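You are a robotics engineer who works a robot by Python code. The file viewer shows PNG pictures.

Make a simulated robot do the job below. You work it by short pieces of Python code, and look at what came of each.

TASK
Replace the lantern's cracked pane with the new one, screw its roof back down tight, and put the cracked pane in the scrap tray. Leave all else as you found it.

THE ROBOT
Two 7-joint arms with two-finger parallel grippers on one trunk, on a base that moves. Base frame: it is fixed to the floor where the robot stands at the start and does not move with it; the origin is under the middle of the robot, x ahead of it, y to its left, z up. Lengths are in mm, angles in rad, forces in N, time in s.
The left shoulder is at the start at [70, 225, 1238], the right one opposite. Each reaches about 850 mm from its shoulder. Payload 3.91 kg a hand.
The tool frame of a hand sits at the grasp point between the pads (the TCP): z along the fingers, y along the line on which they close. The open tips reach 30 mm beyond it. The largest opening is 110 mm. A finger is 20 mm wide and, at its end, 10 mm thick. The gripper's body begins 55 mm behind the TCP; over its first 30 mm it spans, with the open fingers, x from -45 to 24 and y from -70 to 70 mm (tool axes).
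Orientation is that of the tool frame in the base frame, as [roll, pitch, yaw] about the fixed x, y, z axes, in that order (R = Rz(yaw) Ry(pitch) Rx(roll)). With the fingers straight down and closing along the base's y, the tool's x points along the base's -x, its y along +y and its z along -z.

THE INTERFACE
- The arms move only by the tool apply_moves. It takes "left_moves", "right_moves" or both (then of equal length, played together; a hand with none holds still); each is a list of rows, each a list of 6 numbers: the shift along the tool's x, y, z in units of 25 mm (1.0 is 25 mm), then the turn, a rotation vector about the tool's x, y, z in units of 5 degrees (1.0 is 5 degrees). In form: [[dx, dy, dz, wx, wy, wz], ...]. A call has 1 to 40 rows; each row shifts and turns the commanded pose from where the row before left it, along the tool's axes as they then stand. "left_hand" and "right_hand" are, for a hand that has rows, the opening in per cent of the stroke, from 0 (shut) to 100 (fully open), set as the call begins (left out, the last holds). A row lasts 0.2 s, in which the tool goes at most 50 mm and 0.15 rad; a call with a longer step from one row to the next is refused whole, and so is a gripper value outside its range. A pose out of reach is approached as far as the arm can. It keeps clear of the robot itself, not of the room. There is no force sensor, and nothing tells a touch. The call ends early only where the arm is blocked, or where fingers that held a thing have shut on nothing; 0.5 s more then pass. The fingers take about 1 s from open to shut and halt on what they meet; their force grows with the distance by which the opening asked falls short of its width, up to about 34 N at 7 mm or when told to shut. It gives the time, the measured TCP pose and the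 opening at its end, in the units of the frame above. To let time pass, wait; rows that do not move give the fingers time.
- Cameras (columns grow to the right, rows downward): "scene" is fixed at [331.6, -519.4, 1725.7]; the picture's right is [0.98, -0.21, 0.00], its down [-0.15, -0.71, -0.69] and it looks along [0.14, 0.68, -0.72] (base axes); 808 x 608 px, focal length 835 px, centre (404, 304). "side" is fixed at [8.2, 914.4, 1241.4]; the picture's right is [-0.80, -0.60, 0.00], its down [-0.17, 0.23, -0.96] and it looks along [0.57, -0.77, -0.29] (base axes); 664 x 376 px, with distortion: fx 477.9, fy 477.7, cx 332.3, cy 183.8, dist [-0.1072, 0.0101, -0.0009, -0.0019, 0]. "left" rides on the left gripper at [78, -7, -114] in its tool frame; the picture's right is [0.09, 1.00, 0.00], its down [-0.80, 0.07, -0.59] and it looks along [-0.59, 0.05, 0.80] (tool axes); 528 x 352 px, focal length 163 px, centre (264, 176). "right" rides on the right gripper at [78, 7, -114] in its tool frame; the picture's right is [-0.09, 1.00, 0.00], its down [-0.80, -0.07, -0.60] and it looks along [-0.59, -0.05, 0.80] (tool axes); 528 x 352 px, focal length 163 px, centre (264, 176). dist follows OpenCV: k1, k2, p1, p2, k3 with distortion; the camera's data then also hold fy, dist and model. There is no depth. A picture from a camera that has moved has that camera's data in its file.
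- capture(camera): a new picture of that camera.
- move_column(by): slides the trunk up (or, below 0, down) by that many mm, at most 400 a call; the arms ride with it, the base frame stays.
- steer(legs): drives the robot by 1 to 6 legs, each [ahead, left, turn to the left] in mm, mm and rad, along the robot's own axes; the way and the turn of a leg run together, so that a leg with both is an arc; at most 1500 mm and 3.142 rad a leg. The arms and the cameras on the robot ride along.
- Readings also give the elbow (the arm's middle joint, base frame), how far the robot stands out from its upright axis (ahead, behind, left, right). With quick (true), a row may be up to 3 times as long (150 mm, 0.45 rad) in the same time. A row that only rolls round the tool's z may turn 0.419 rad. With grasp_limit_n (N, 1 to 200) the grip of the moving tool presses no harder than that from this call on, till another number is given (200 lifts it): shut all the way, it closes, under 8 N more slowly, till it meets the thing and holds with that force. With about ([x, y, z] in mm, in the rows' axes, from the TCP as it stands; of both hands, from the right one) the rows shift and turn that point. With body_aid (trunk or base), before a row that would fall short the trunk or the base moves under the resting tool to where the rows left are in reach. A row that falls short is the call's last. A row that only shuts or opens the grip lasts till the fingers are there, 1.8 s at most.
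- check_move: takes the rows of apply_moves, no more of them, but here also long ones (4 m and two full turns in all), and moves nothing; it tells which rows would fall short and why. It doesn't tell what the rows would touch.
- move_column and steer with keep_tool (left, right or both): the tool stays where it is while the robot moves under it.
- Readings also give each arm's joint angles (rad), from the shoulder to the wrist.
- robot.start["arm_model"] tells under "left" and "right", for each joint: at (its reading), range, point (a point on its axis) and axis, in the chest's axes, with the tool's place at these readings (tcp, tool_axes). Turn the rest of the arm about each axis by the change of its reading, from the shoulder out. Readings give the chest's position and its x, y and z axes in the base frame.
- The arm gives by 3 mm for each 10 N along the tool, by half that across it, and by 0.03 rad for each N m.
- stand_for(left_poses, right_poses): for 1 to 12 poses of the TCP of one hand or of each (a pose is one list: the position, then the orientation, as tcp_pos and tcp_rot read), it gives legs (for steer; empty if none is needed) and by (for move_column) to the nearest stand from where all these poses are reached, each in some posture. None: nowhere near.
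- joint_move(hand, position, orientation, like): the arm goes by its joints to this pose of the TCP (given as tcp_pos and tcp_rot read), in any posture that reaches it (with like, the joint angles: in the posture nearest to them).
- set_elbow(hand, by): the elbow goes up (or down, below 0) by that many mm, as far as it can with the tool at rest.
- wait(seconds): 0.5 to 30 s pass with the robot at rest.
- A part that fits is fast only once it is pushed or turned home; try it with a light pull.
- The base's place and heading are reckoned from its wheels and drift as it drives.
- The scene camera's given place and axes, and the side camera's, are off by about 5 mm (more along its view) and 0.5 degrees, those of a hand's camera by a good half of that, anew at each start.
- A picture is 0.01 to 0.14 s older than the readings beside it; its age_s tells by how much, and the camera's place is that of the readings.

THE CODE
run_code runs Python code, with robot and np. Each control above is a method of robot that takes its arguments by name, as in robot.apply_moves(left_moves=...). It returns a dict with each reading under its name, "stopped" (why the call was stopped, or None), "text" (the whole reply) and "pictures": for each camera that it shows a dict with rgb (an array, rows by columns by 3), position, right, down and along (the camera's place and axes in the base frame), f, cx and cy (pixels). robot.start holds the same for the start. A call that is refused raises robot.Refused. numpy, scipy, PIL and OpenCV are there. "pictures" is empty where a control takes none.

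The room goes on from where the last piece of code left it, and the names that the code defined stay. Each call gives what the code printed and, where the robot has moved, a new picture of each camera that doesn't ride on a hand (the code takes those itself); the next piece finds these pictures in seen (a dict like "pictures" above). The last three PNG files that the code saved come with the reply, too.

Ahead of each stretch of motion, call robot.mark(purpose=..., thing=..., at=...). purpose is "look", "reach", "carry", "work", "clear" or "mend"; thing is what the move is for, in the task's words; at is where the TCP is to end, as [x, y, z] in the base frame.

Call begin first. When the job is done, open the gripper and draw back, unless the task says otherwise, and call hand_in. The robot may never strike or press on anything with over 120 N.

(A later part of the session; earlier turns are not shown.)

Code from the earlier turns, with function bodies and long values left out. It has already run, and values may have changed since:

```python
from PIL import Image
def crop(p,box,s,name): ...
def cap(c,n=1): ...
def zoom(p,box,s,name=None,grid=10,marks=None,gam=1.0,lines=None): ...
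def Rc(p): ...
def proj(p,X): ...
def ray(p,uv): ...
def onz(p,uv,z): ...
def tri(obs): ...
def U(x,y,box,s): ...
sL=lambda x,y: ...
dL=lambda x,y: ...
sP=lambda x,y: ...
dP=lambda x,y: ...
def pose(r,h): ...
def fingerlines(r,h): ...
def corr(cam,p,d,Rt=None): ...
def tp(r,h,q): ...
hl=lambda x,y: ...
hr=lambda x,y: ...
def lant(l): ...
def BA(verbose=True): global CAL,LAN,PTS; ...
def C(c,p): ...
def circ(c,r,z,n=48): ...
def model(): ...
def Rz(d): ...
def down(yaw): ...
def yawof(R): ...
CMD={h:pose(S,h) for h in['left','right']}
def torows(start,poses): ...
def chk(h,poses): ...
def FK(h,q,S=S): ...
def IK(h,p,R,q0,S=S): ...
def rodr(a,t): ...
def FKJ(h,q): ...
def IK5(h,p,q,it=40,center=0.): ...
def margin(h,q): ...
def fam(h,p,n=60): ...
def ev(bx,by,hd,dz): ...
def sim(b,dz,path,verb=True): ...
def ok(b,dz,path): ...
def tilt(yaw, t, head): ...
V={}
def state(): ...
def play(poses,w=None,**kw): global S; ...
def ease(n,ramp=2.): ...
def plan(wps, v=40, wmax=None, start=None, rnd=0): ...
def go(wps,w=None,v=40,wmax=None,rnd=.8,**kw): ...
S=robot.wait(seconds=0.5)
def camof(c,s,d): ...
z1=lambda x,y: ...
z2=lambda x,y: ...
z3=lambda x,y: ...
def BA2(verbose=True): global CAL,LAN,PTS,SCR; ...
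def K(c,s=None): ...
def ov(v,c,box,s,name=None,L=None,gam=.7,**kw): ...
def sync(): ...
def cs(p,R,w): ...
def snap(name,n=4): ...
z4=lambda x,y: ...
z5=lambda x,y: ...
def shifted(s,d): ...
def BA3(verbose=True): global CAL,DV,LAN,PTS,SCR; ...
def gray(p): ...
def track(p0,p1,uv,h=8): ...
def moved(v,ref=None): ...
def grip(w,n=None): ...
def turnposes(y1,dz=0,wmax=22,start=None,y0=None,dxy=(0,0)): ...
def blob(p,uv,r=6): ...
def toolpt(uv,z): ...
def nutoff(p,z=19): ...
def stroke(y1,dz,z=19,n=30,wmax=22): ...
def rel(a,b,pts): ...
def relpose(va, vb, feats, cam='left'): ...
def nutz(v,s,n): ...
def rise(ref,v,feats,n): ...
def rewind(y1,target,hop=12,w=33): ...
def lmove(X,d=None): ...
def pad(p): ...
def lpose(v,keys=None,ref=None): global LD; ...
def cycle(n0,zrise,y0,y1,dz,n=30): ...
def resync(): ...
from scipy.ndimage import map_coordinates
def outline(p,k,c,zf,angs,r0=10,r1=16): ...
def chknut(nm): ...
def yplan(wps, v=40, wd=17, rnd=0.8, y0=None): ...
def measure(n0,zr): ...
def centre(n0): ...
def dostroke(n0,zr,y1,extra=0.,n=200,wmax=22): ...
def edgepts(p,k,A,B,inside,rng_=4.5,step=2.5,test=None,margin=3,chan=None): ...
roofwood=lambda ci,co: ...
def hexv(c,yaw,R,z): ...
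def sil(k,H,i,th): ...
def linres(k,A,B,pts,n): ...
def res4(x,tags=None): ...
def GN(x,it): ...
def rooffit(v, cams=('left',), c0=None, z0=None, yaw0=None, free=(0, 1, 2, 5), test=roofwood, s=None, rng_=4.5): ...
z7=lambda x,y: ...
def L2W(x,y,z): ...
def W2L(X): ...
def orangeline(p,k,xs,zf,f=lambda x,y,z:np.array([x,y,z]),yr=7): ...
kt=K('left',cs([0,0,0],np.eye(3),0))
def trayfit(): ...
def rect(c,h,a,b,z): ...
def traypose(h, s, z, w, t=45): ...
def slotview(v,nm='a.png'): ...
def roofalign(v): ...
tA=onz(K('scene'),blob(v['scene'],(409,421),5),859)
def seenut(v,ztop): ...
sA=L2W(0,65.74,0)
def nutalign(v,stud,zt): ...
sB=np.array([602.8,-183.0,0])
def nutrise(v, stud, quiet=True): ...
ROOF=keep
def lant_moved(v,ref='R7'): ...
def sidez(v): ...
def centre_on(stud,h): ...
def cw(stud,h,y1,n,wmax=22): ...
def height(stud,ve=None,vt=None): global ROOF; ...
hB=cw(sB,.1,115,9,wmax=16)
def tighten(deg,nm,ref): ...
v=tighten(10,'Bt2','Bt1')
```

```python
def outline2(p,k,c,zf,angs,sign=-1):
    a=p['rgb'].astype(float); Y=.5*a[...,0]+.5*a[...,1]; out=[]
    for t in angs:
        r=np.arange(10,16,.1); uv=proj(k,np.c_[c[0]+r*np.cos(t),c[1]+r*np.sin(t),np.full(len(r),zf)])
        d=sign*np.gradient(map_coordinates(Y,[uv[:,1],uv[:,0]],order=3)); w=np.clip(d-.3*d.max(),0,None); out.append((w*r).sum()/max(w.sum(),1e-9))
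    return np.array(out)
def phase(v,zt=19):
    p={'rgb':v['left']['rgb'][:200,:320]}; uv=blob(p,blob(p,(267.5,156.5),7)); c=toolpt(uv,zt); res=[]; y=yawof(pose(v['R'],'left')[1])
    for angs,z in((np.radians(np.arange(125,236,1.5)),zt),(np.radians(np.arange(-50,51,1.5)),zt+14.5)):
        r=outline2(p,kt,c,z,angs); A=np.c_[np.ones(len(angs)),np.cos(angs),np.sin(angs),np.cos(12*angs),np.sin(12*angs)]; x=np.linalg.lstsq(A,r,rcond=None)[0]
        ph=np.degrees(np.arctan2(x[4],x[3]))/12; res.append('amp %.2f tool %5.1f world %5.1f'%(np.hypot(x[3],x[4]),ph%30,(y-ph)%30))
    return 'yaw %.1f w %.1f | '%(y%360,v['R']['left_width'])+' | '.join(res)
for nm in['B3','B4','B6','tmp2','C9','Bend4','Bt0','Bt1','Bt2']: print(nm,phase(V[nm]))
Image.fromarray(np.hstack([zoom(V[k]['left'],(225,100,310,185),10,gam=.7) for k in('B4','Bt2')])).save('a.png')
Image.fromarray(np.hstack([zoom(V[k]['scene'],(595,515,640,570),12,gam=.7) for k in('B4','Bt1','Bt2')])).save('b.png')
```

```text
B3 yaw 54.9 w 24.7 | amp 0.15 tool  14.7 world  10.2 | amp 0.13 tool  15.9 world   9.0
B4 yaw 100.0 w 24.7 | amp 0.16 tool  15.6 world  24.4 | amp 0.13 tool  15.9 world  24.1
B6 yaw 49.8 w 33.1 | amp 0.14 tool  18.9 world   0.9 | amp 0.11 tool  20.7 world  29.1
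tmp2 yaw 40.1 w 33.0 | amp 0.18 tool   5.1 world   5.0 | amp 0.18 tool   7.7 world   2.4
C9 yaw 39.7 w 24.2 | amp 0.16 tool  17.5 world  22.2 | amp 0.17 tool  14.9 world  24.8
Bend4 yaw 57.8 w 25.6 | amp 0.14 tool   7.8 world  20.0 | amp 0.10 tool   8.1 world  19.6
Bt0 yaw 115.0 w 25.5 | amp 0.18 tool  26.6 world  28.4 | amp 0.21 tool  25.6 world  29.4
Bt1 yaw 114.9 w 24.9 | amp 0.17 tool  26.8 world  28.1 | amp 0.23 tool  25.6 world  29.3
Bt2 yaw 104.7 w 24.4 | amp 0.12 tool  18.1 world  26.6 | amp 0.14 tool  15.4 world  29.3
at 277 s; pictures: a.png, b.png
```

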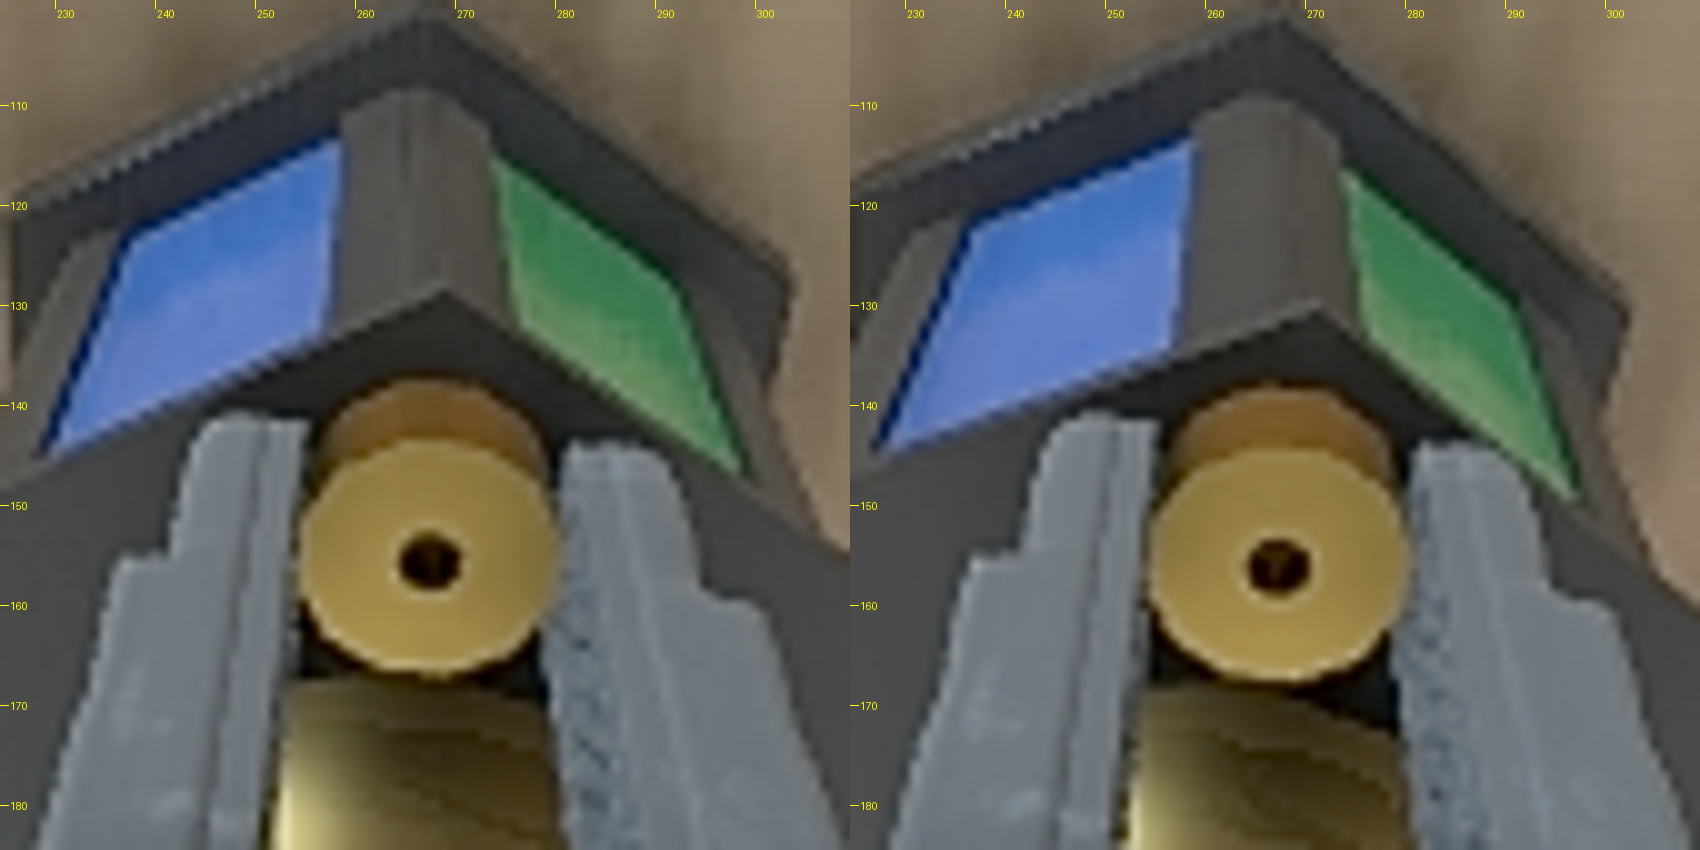

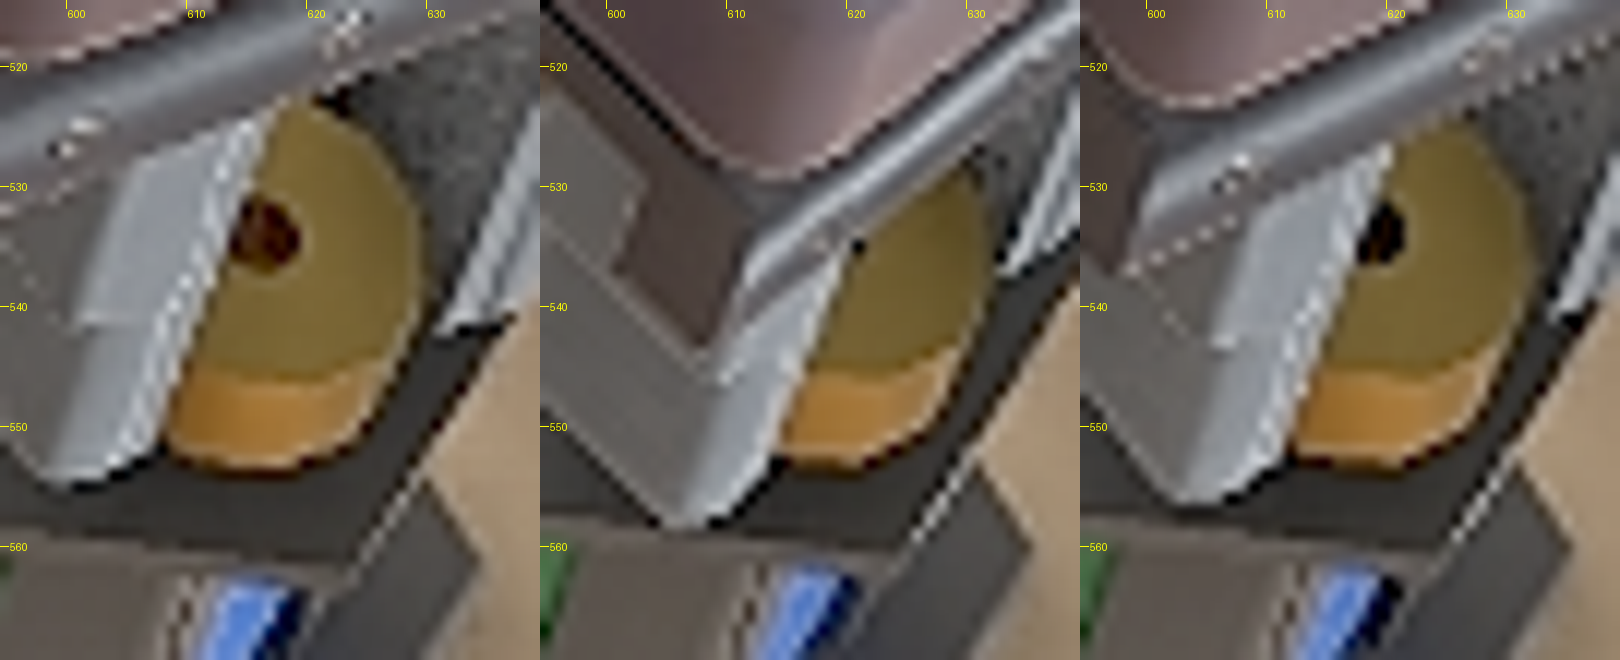

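```python
v=tighten(10,'Bt3','Bt1'); print(phase(v))
```

```text
t 277.7 pos [ 602.1 -184.1 1034.3] yaw 95.32 zaxis [0.3 0.2] w 24.3 | err [-0.7  -1.1  -0.64] [ 0.2  -0.3   0.32] q [ 1.71 -0.14 -2.18  1.24 -1.    0.32 -1.62] 
lantern px [-0.01  0.01 -0.25 -0.08]
W [0.01 0.01 1.  ]
yaw 95.3 w 24.3 | amp 0.15 tool  12.1 world  23.2 | amp 0.14 tool  12.4 world  22.9
at 278 s; pictures: scene, side
```

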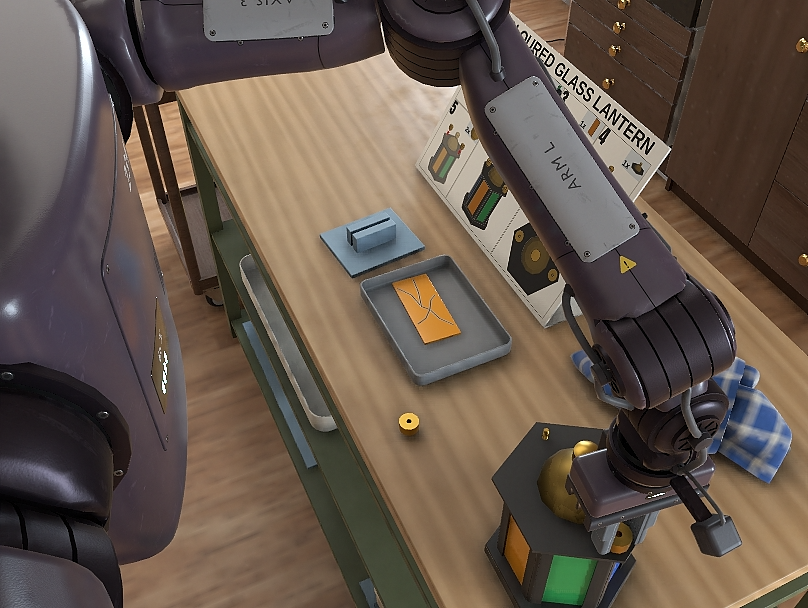

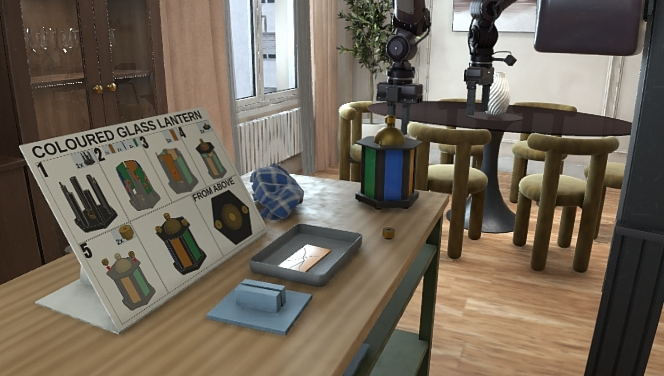

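```python
def tighten(deg,nm,ref,n=200):
    p,R=CMD['left']; y=yawof(R)%360; m=int(np.ceil(deg/5))
    play([(p,down(y-deg*(i+1)/m)) for i in range(m)]+[(p,down(y-deg))],0,grasp_limit_n=n)
    v=snap(nm,8); v['moved']=lant_moved(v); print('W',track(V[ref]['scene'],v['scene'],(491,478),6)); print(phase(v)); return v
v=tighten(14,'Bt4','Bt1')
```

```text
t 278.8 pos [ 603.1 -184.2 1036. ] yaw 81.62 zaxis [ 0.07 -0.13] w 24.3 | err [ 0.3  -1.2   1.06] [-0.13 -0.07  0.62] q [ 1.7  -0.14 -2.18  1.23 -1.    0.31 -1.87] 
lantern px [-0.   -0.   -0.22 -0.11]
W [0.01 0.   1.  ]
yaw 81.6 w 24.3 | amp 0.17 tool   9.9 world  11.7 | amp 0.17 tool   9.1 world  12.6
at 279 s; pictures: scene, side
```

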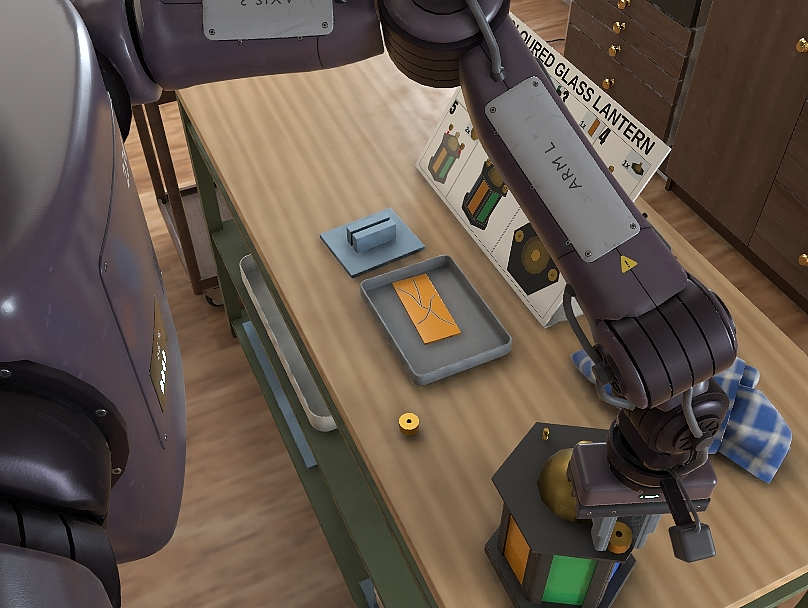

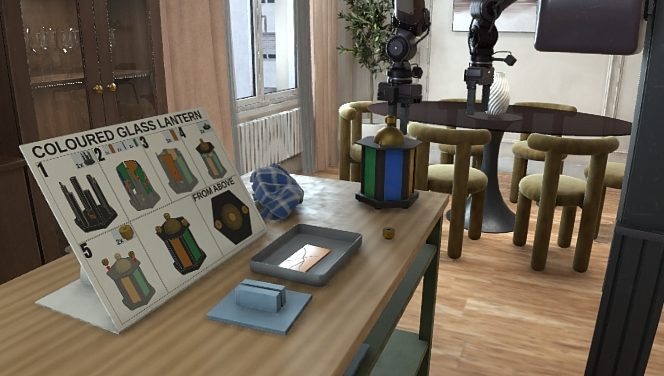

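```python
print(CMD['left'], yawof(CMD['left'][1]))
print([k for k in V.keys()][-30:])
print(S['text'])
```

```text
(array([ 602.8 , -183.  , 1034.94]), array([[-0.16, -0.99,  0.  ],
       [-0.99,  0.16,  0.  ],
       [ 0.  ,  0.  , -1.  ]])) 81.00000000000001
['N3', 'I1', 'I2', 'I3', 'I4', 'I5', 'I6', 'R1', 'R2', 'R3', 'R4', 'R5', 'R6', 'R7', 'C1', 'C2', 'C3', 'C4', 'C5', 'C6', 'C7', 'C8', 'C9', 'C10', 'Bend4', 'Bt0', 'Bt1', 'Bt2', 'Bt3', 'Bt4']
time_s: 278.8
left_tcp_pos: [603.1, -184.2, 1036.0]
left_tcp_rot: [-3.14, -0.002, -1.717]
left_width: 24.3
left_joint angles: [1.698, -0.141, -2.18, 1.23, -1.005, 0.314, -1.871]
left_elbow: [472.3, 43.4, 1434.3]
right_tcp_pos: [488.1, -460.6, 1068.8]
right_tcp_rot: [3.14, -0.003, -3.132]
right_width: 109.8
right_joint angles: [-0.801, 2.066, 0.346, 2.096, -0.96, 0.049, 2.391]
right_elbow: [301.7, -610.3, 1497.3]
left joints allow a turn about the tool's z of: [1.396, -5.236]
trunk travel left (down, up): [-903.0, 37.0]
robot x, y, heading: [111.8, -126.5, 0.007]
stands out: [552.0, 265.0, 285.0, 569.0]
chest position: [114.2, -128.8, 1410.1]
chest axes: [[1.0, 0.0091, -0.0041], [-0.0091, 1.0, 0.0017], [0.0041, -0.0017, 1.0]]
at 279 s; pictures: none, as the robot has not moved
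```

```python
robot.mark(purpose='work',thing="roof's thumb nut",at=[602.8,-183,1035])
v=tighten(12,'Bt5','Bt1')
print(S['left_tcp_rot'], yawof(CMD['left'][1]))
ov(v,'left',(200,90,330,220),6,'a.png')
```

```text
t 279.8 pos [ 603.  -184.2 1035.8] yaw 69.53 zaxis [ 0.08 -0.21] w 24.6 | err [ 0.2  -1.2   0.86] [-0.21 -0.08  0.53] q [ 1.69 -0.14 -2.17  1.23 -1.01  0.3  -2.09] 
lantern px [-0.01  0.01 -0.22  0.06]
W [0.01 0.   1.  ]
yaw 69.5 w 24.6 | amp 0.13 tool   1.5 world   8.0 | amp 0.15 tool   2.7 world   6.9
[-3.139, -0.003, -1.928] 69.00000000000001
at 280 s; pictures: scene, side, a.png
```

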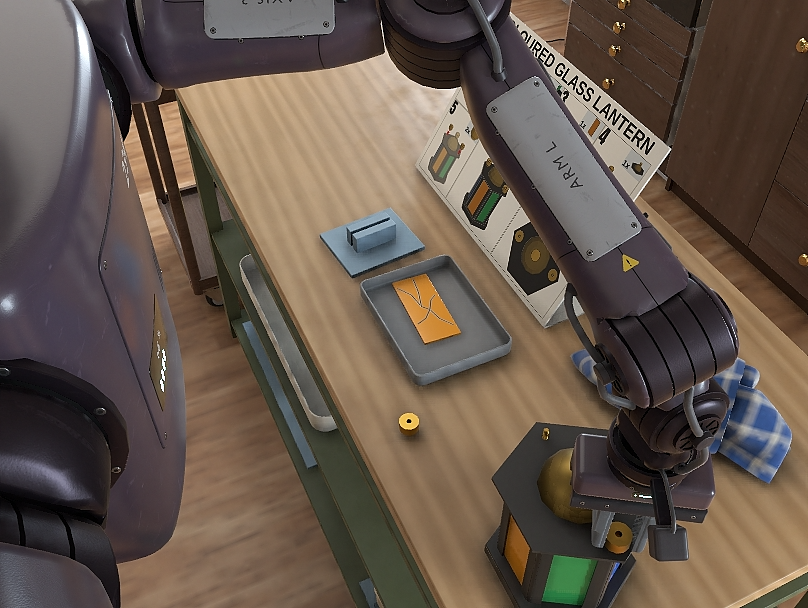

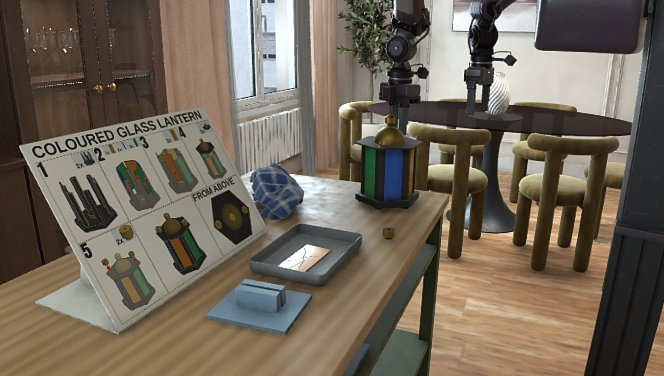

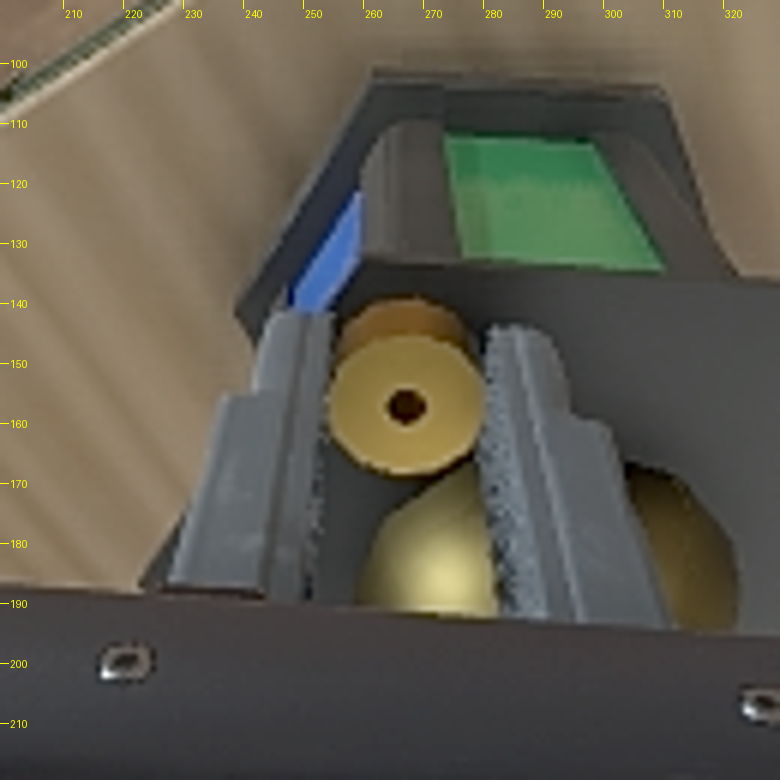

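```python
p,R=CMD['left']
robot.mark(purpose='clear',thing="roof's thumb nut",at=[602.8,-183,1075])
ps=yplan([(p+[0,0,30],72,22),(p+[-12,10,72],110),([528,-50,1107],190),([474,66,1040],260),(tA+[0,0,70],325),(tA+[0,0,40],330,16)],wd=17)
print(len(ps)); r=chk('left',ps)
assert 'every' in r['text']
grip(35)
robot.mark(purpose='reach',thing="second thumb nut",at=list(tA+[0,0,0]))
play(ps,quick=True)
v=snap('A1',4); o=seenut(v,858.6); lant_moved(v)
ov(v,'left',(200,90,330,220),6,'a.png')
ov(v,'scene',(470,400,680,608),4,'b.png')
```

```text
20
every row is in reach
t 281.2 pos [ 603.4 -182.2 1033.7] yaw 68.90 zaxis [ 0.01 -0.07] w 34.9 | err [ 0.6   0.8  -1.24] [-0.07 -0.01 -0.1 ] q [ 1.69 -0.14 -2.17  1.23 -1.01  0.31 -2.1 ] 
t 286.2 pos [465.5  93.6 899.7] yaw 329.89 zaxis [-0.02 -0.16] w 34.9 | err [2.8  0.92 0.7 ] [-0.16  0.02 -0.11] q [ 1.21  0.85 -2.    1.81 -0.92 -0.38  1.91] 
nut [266.22 145.46] [ 0.78 -0.92 41.1 ]
lantern px [ 0.01 -0.04 -0.19  0.02]
at 286 s; pictures: scene, side, a.png, b.png
```

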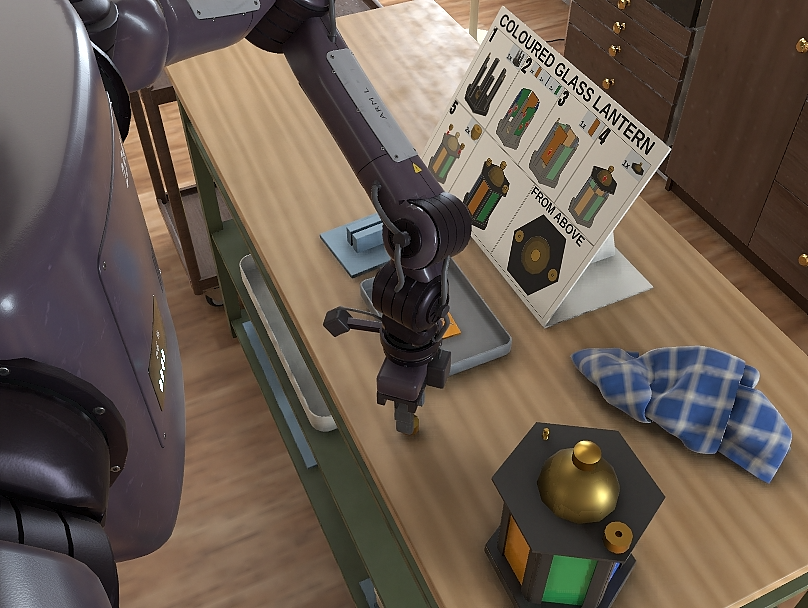

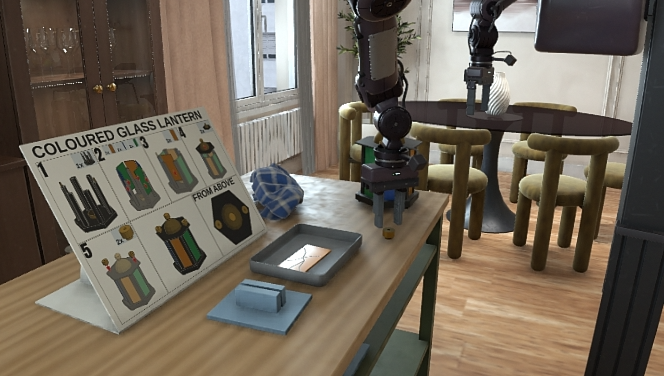

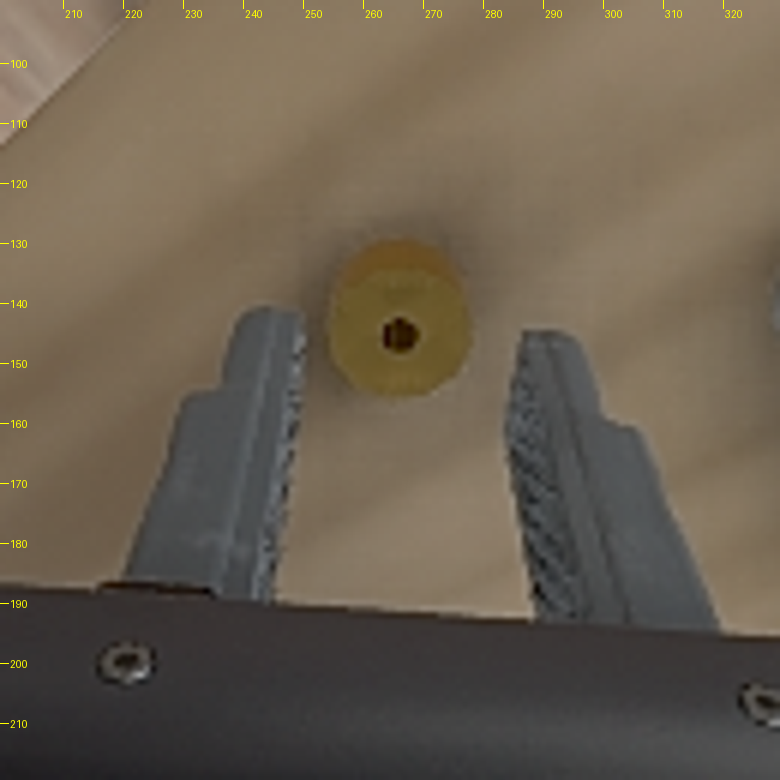

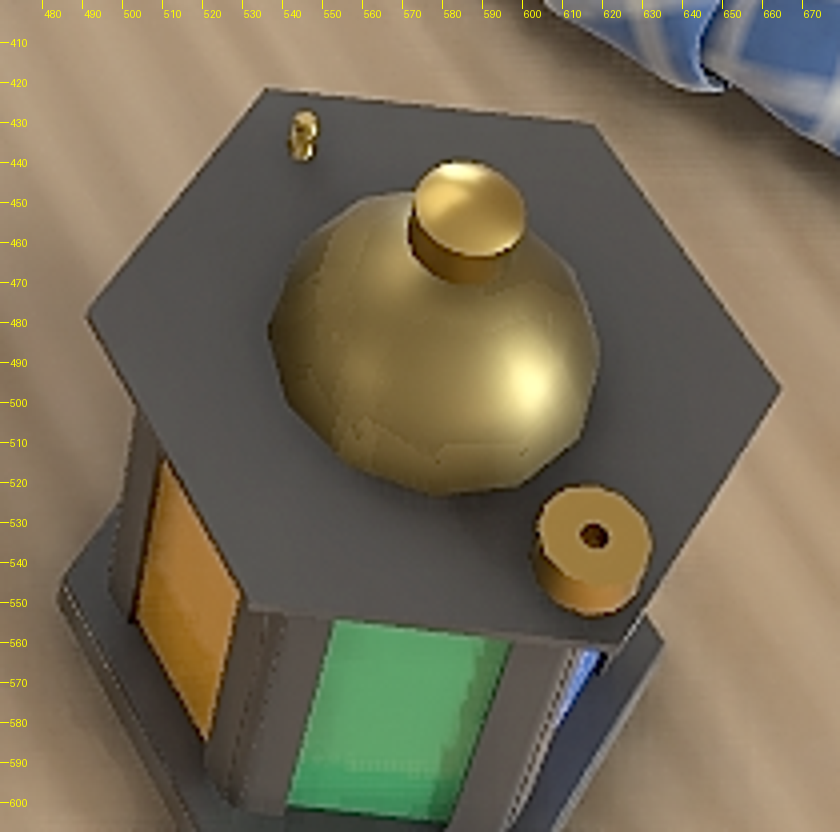

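```python
v=snap('A1',8)
print('stud A shift since R7',track(V['R7']['scene'],v['scene'],(545,432),5))
print('nut B hole',blob(v['scene'],blob(v['scene'],(618,533),6),6))
print(list(V.keys()))
st=robot.start['pictures']['scene']
ROOF=rooffit(v,('scene',),free=(0,1,5),c0=ROOF[:2],yaw0=ROOF[5])
print('sA',sA,'proj tip',proj(K('scene'),np.r_[sA[:2],1009.2]),'base',proj(K('scene'),np.r_[sA[:2],996.2]))
print('sB nut top',proj(K('scene'),np.r_[sB[:2],1015.3]))
zoom(v['scene'],(525,412,565,452),20,'a.png',marks=[proj(K('scene'),np.r_[sA[:2],z]) for z in(996.2,1009.2)])
zoom(st,(470,400,680,608),4,'b.png',gam=.7)
o=seenut(v,858.6)
p,R=CMD['left']
go([(p+R@np.array([o[0]*.8,o[1]*.8,o[2]-18]),R)],v=10)
grip(0,200)
v=snap('A2',4); ob=seenut(v,858.8)
ov(v,'left',(200,90,330,220),6,'c.png')
```

```text
stud A shift since R7 [0.11 0.02 0.9 ]
nut B hole [618.24 533.5 ]
['stand', 'B1', 'B1b', 'B2', 'B3', 'B4', 'B5', 'B6', 'B7', 'B7o', 'B8', 'tmp', 'end', 'Bslip', 'B9', 'B10', 'B11', 'tmp2', 'B12', 'B13', 'B14', 'Bput', 'Bput2', 'Bput3', 'Bput4', 'A1', 'A2', 'A3', 'A4', 'A5', 'A6', 'Aput', 'Aput2', 'K1', 'K2', 'K3', 'K4', 'K5', 'Rput', 'Rput2', 'P1', 'P2', 'P3', 'P4', 'P5', 'T1', 'T2', 'T3', 'N1', 'N2', 'N3', 'I1', 'I2', 'I3', 'I4', 'I5', 'I6', 'R1', 'R2', 'R3', 'R4', 'R5', 'R6', 'R7', 'C1', 'C2', 'C3', 'C4', 'C5', 'C6', 'C7', 'C8', 'C9', 'C10', 'Bend4', 'Bt0', 'Bt1', 'Bt2', 'Bt3', 'Bt4', 'Bt5']
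roof ('scene',) [ 589.72 -117.55  996.17    0.      0.     10.56] edges [(0, 22), (1, 8), (3, 21), (4, 26), (5, 26)] res 0.08
sA [576.84 -54.28   0.  ] proj tip [546.11 429.86] base [544.63 437.12]
sB nut top [617.98 533.16]
nut [266.21 145.46] [ 0.78 -0.93 41.1 ]
t 287.4 pos [463.3  92.7 873.3] yaw 329.89 zaxis [-0.02 -0.16] w 34.9 | err [ 1.52  0.35 -2.6 ] [-0.16  0.02 -0.11] q [ 1.16  0.82 -2.01  1.74 -0.86 -0.39  1.88] 
t 288.1 pos [463.2  92.4 873.2] yaw 329.89 zaxis [-0.02 -0.16] w 25.1 | err [ 1.42  0.05 -2.7 ] [-0.16  0.02 -0.11] q [ 1.16  0.82 -2.01  1.74 -0.87 -0.39  1.88] 
nut [267.49 158.18] [ 0.91  0.04 14.4 ]
at 288 s; pictures: scene, side, a.png, b.png, c.png
```

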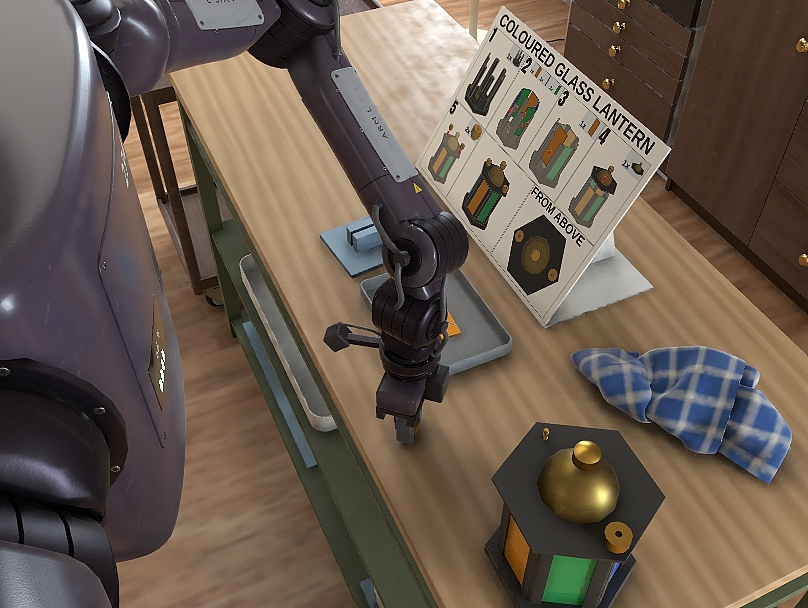

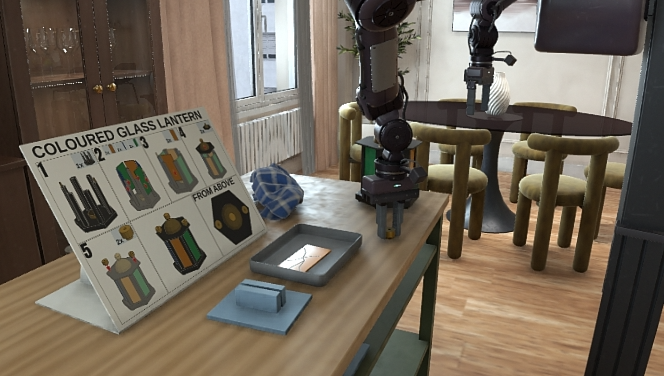

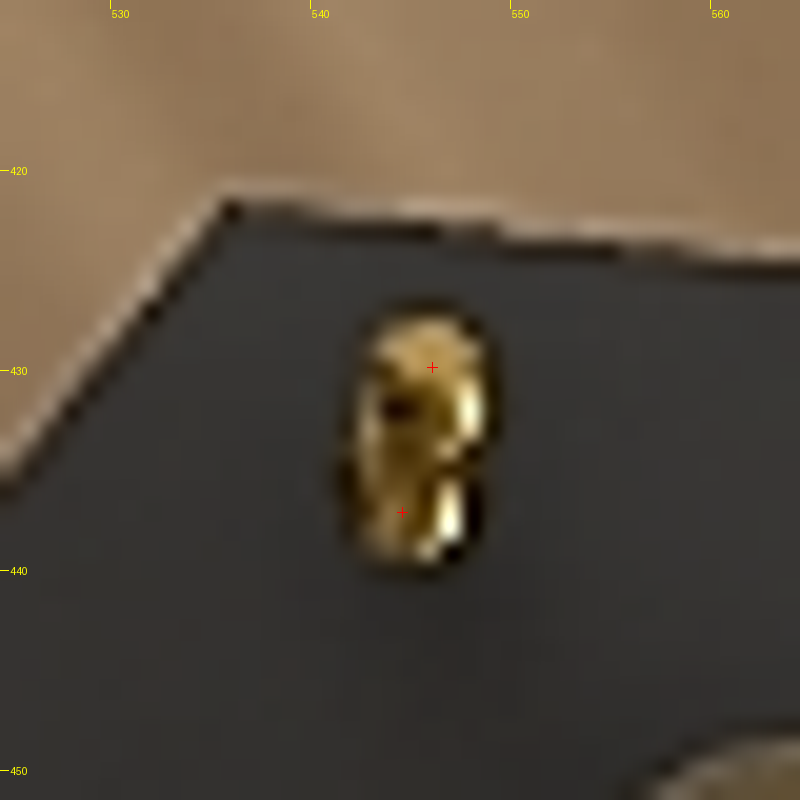

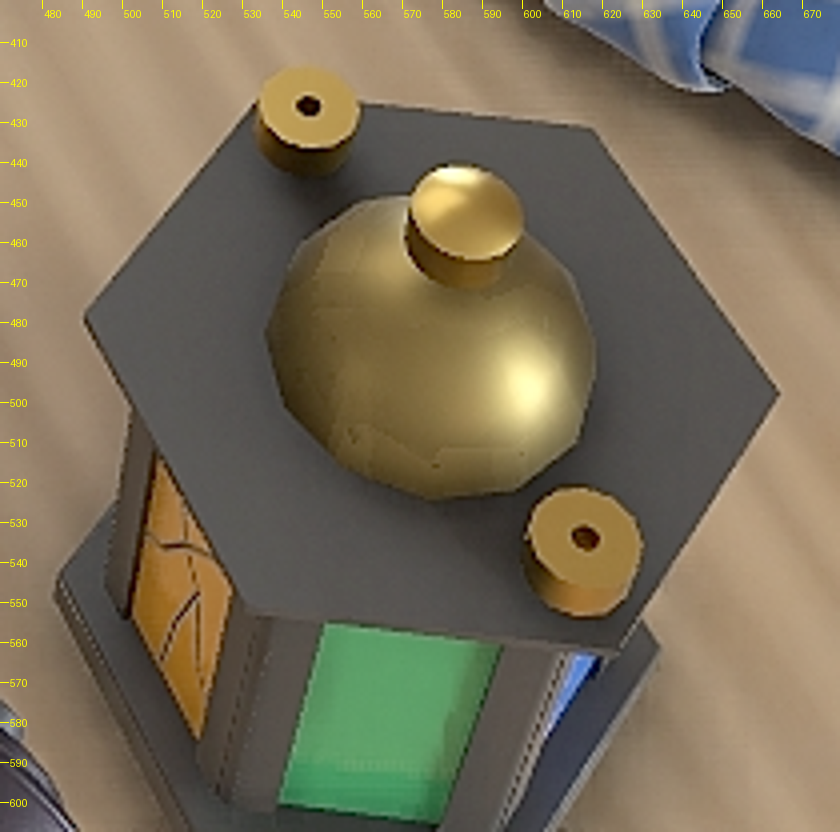

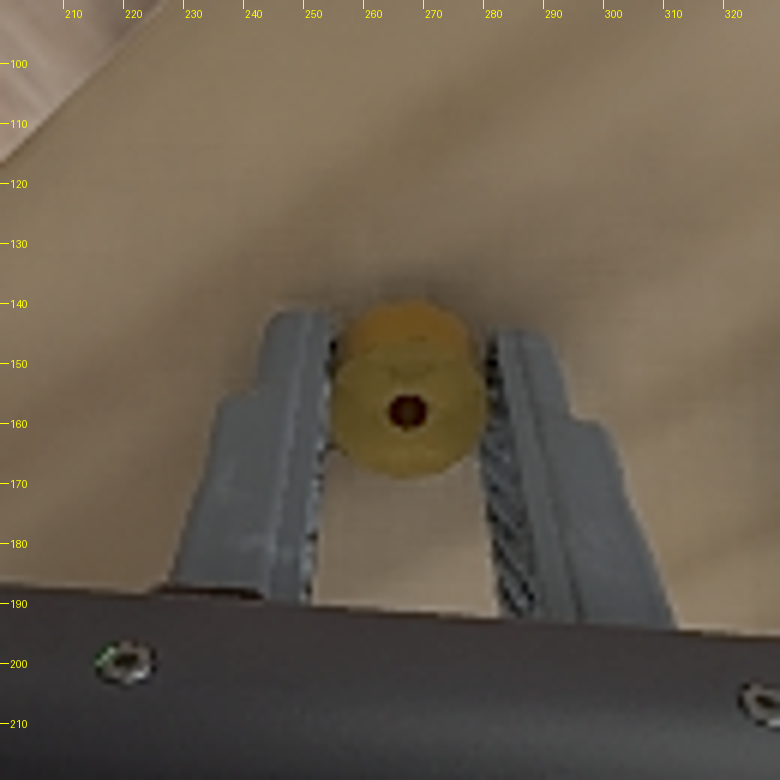

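```python
v=snap('D1',12)
for nm in ['C1','C2','C3','C4','C5','C6','C7','Bt1','Bt2','Bt3','Bt4','Bt5','Aput','D1']:
    w=V[nm]; p={'rgb':w['left']['rgb'][:200,:320]}
    try:
        uv=blob(p,blob(p,(267.5,156.5),7)); zt=18; c=toolpt(uv,zt)
        r1=outline2(p,kt,c,zt,np.radians(np.arange(120,240,1.5))); r2=outline2(p,kt,c,zt+14.5,np.radians(np.arange(-45,45,1.5)))
        print(nm,w['R']['left_tcp_pos'],w['R']['left_width'],uv,c,'r1 %.2f r2 %.2f'%(np.mean(r1),np.mean(r2)))
    except Exception as e: print(nm,e)
```

```text
C1 [478.2, 26.2, 898.7] 36.2 [266.59 147.64] [ 9.89 -1.67 18.  ] r1 11.67 r2 11.01
C2 [477.4, 27.3, 877.5] 36.2 [267.23 157.11] [-0.05 -0.05 18.  ] r1 12.02 r2 12.01
C3 [477.6, 27.5, 877.9] 24.7 [267.51 156.96] [ 0.14  0.2  18.  ] r1 11.93 r2 12.04
C4 [603.8, -181.9, 1050.4] 24.3 [267.5  156.94] [ 0.17  0.18 18.  ] r1 12.58 r2 11.93
C5 [601.8, -183.5, 1047.7] 24.3 [267.49 156.93] [ 0.17  0.17 18.  ] r1 12.59 r2 11.85
C6 [602.1, -183.7, 1047.9] 24.3 [267.52 156.94] [ 0.16  0.2  18.  ] r1 12.61 r2 11.97
C7 [603.2, -183.2, 1043.7] 24.3 [267.49 156.94] [ 0.16  0.17 18.  ] r1 12.64 r2 11.99
Bt1 [602.1, -181.8, 1033.9] 24.9 [267.5 155.8] [ 1.41  0.05 18.  ] r1 12.86 r2 12.16
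Bt2 [602.1, -183.6, 1034.3] 24.4 [267.4  156.26] [ 0.9   0.01 18.  ] r1 12.96 r2 12.03
Bt3 [602.1, -184.1, 1034.3] 24.3 [267.42 156.85] [ 0.26  0.09 18.  ] r1 12.75 r2 12.16
Bt4 [603.1, -184.2, 1036.0] 24.3 [267.34 157.13] [-0.06  0.05 18.  ] r1 13.02 r2 11.91
Bt5 [603.0, -184.2, 1035.8] 24.6 [267.22 157.31] [-0.26 -0.04 18.  ] r1 12.92 r2 11.99
Aput [463.6, 91.4, 878.1] 24.9 [267.54 155.76] [ 1.46  0.09 18.  ] r1 12.59 r2 12.01
D1 [463.2, 92.4, 873.2] 25.1 [267.49 158.18] [-1.21  0.31 18.  ] r1 12.78 r2 12.51
at 288 s; pictures: none, as the robot has not moved
```

```python
p,R=CMD['left']; t=np.r_[sA[:2],0]-down(330)@np.array([0.5,0.1,0])
robot.mark(purpose='carry',thing='second thumb nut',at=list(t+[0,0,1035]))
ps=yplan([(p+[0,0,35],330,20),([490,58,1030],330),([535,0,1076],330),(t+[0,0,1076],330,25),(t+[0,0,1049],330,12)],wd=8)
r=chk('left',ps); assert 'every' in r['text']
play(ps)
v=snap('D2',10)
e=nutalign(v,sA,15)
ov(v,'left',(150,60,400,260),4,'a.png')
ov(v,'scene',(505,380,590,460),10,'b.png')
ov(v,'side',(360,100,420,160),14,'c.png')
```

```text
every row is in reach
t 291.9 pos [ 576.1  -56.  1048.3] yaw 329.89 zaxis [-0.12 -0.1 ] w 25.1 | err [-1.12 -1.38 -0.7 ] [-0.1   0.12 -0.11] q [ 1.61  0.37 -1.93  1.62 -1.22  0.02  2.29] 
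roof ('scene',) [ 589.72 -117.55  996.17    0.      0.     10.56] edges [(0, 21), (1, 10), (3, 21), (4, 26), (5, 16)] res 0.08
roof ('left',) [ 580.45  -52.19 1071.74    0.      0.     10.61] edges [(1, 16), (2, 15)] res 0.04
blob [267.51 158.17] in tool [ 0.56  0.1  15.  ] nut bottom from stud axis / over roof [  8.01 -66.77 -57.54]
at 292 s; pictures: scene, side, a.png, b.png, c.png
```

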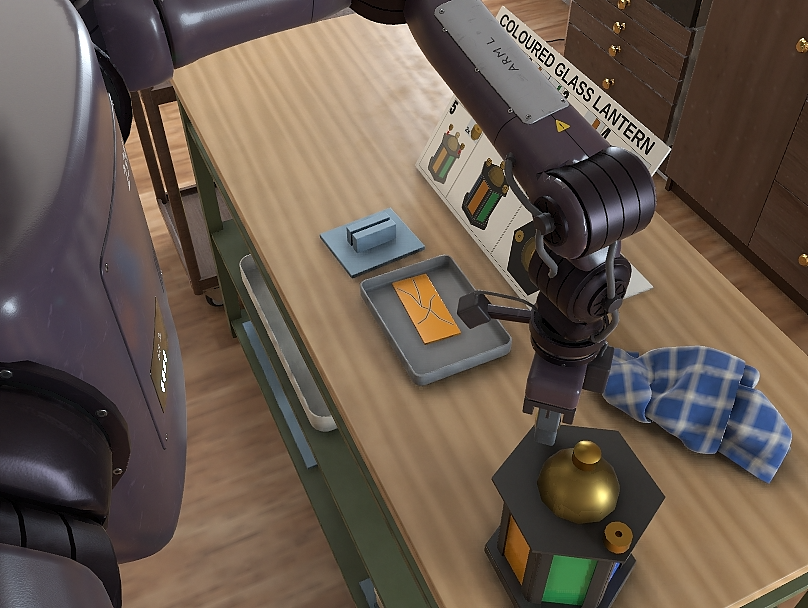

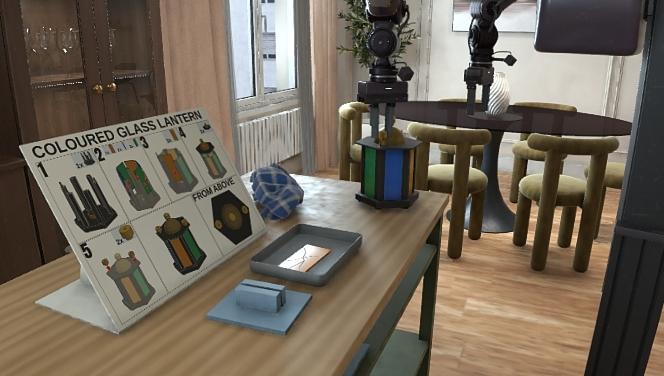

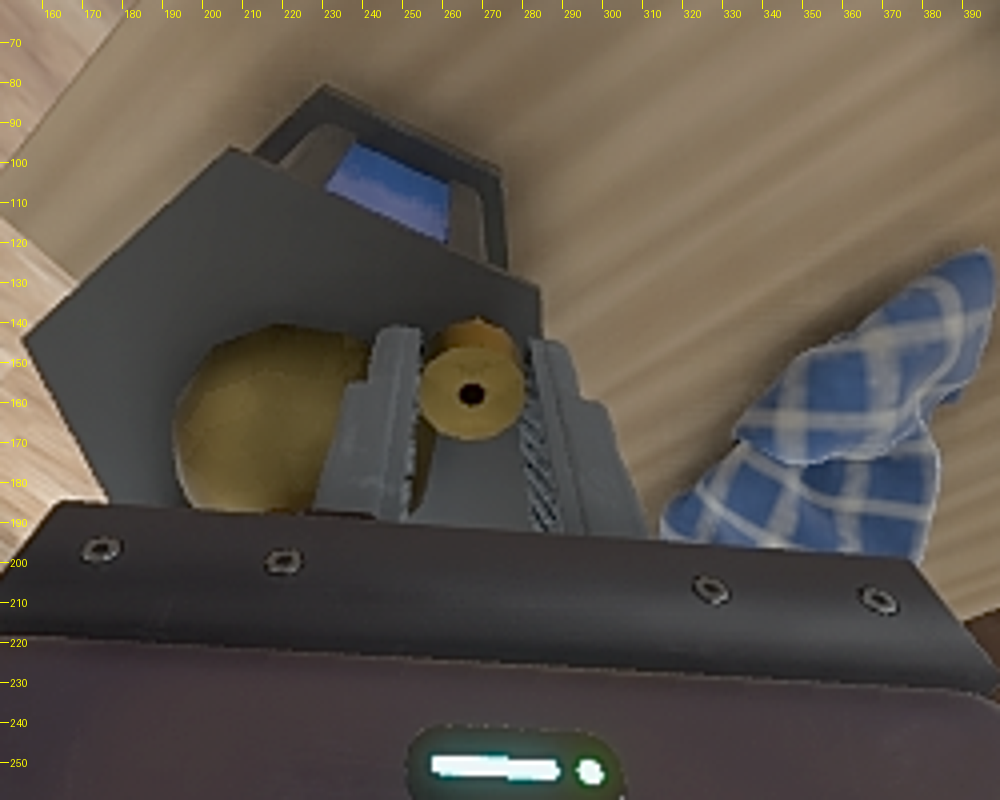

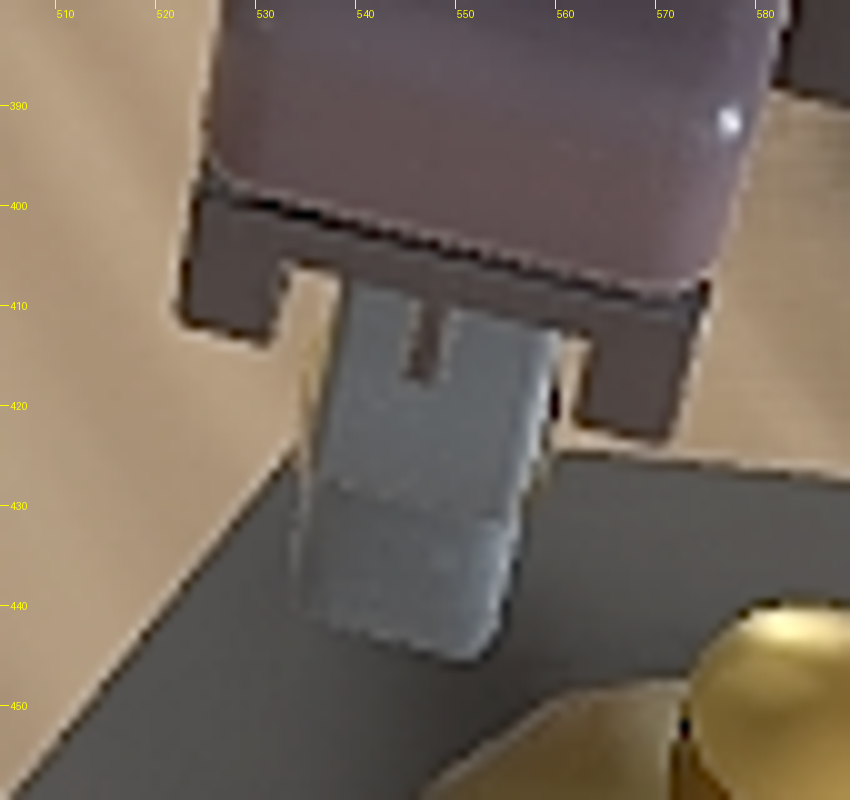

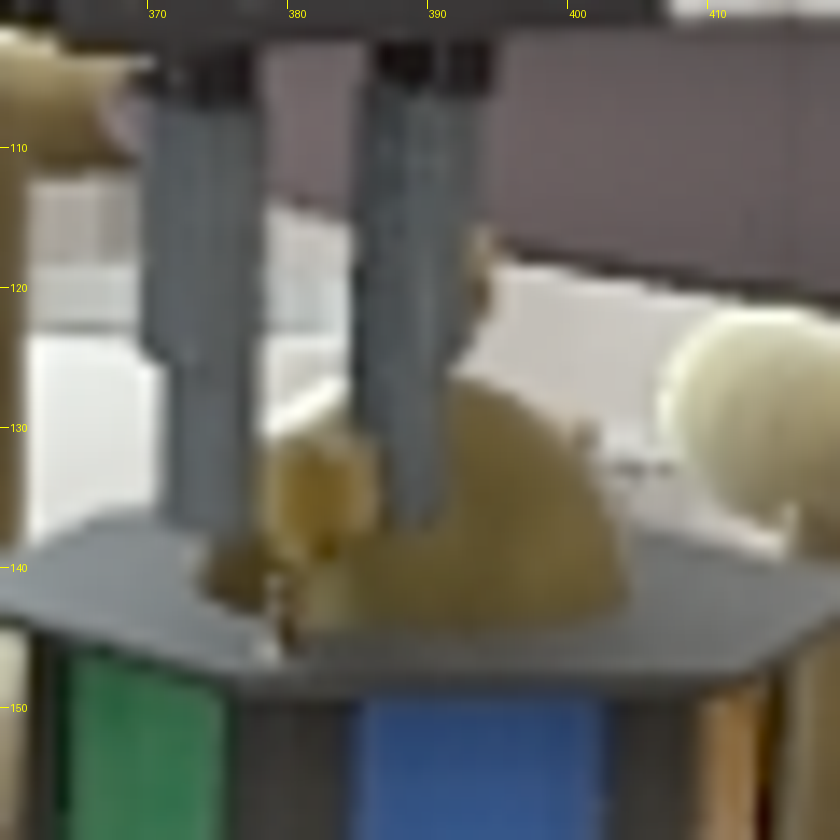

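```python
for nm in ['A3','A4','A5','A6','D2']:
    s=V[nm]['R']; print(nm,s['left_tcp_pos'],yawof(pose(s,'left')[1])%360,s['left_width'])
H=hexv(ROOF[:2],np.radians(ROOF[5]),85.7,ROOF[2])
zoom(v['left'],(140,60,400,260),4,'a.png',gam=.7,lines=[proj(K('left',v['R']),np.r_[H,H[:1]])])
ims=[ov(V[n],'left',(140,60,340,220),2.5) for n in['A3','A4','A5','A6']]
W=Image.new('RGB',(1000,800)); [W.paste(im,(500*(i%2),400*(i//2))) for i,im in enumerate(ims)]; W.save('b.png')
```

```text
A3 [576.7, -55.2, 1036.4] 335.15697092142693 24.9
A4 [577.8, -54.0, 1038.3] 335.2715624804531 24.7
A5 [577.3, -54.7, 1040.2] 230.30569441248628 24.9
A6 [577.5, -53.9, 1051.6] 339.91252062101273 24.9
D2 [576.1, -56.0, 1048.3] 329.8857592062234 25.1
at 292 s; pictures: a.png, b.png
```

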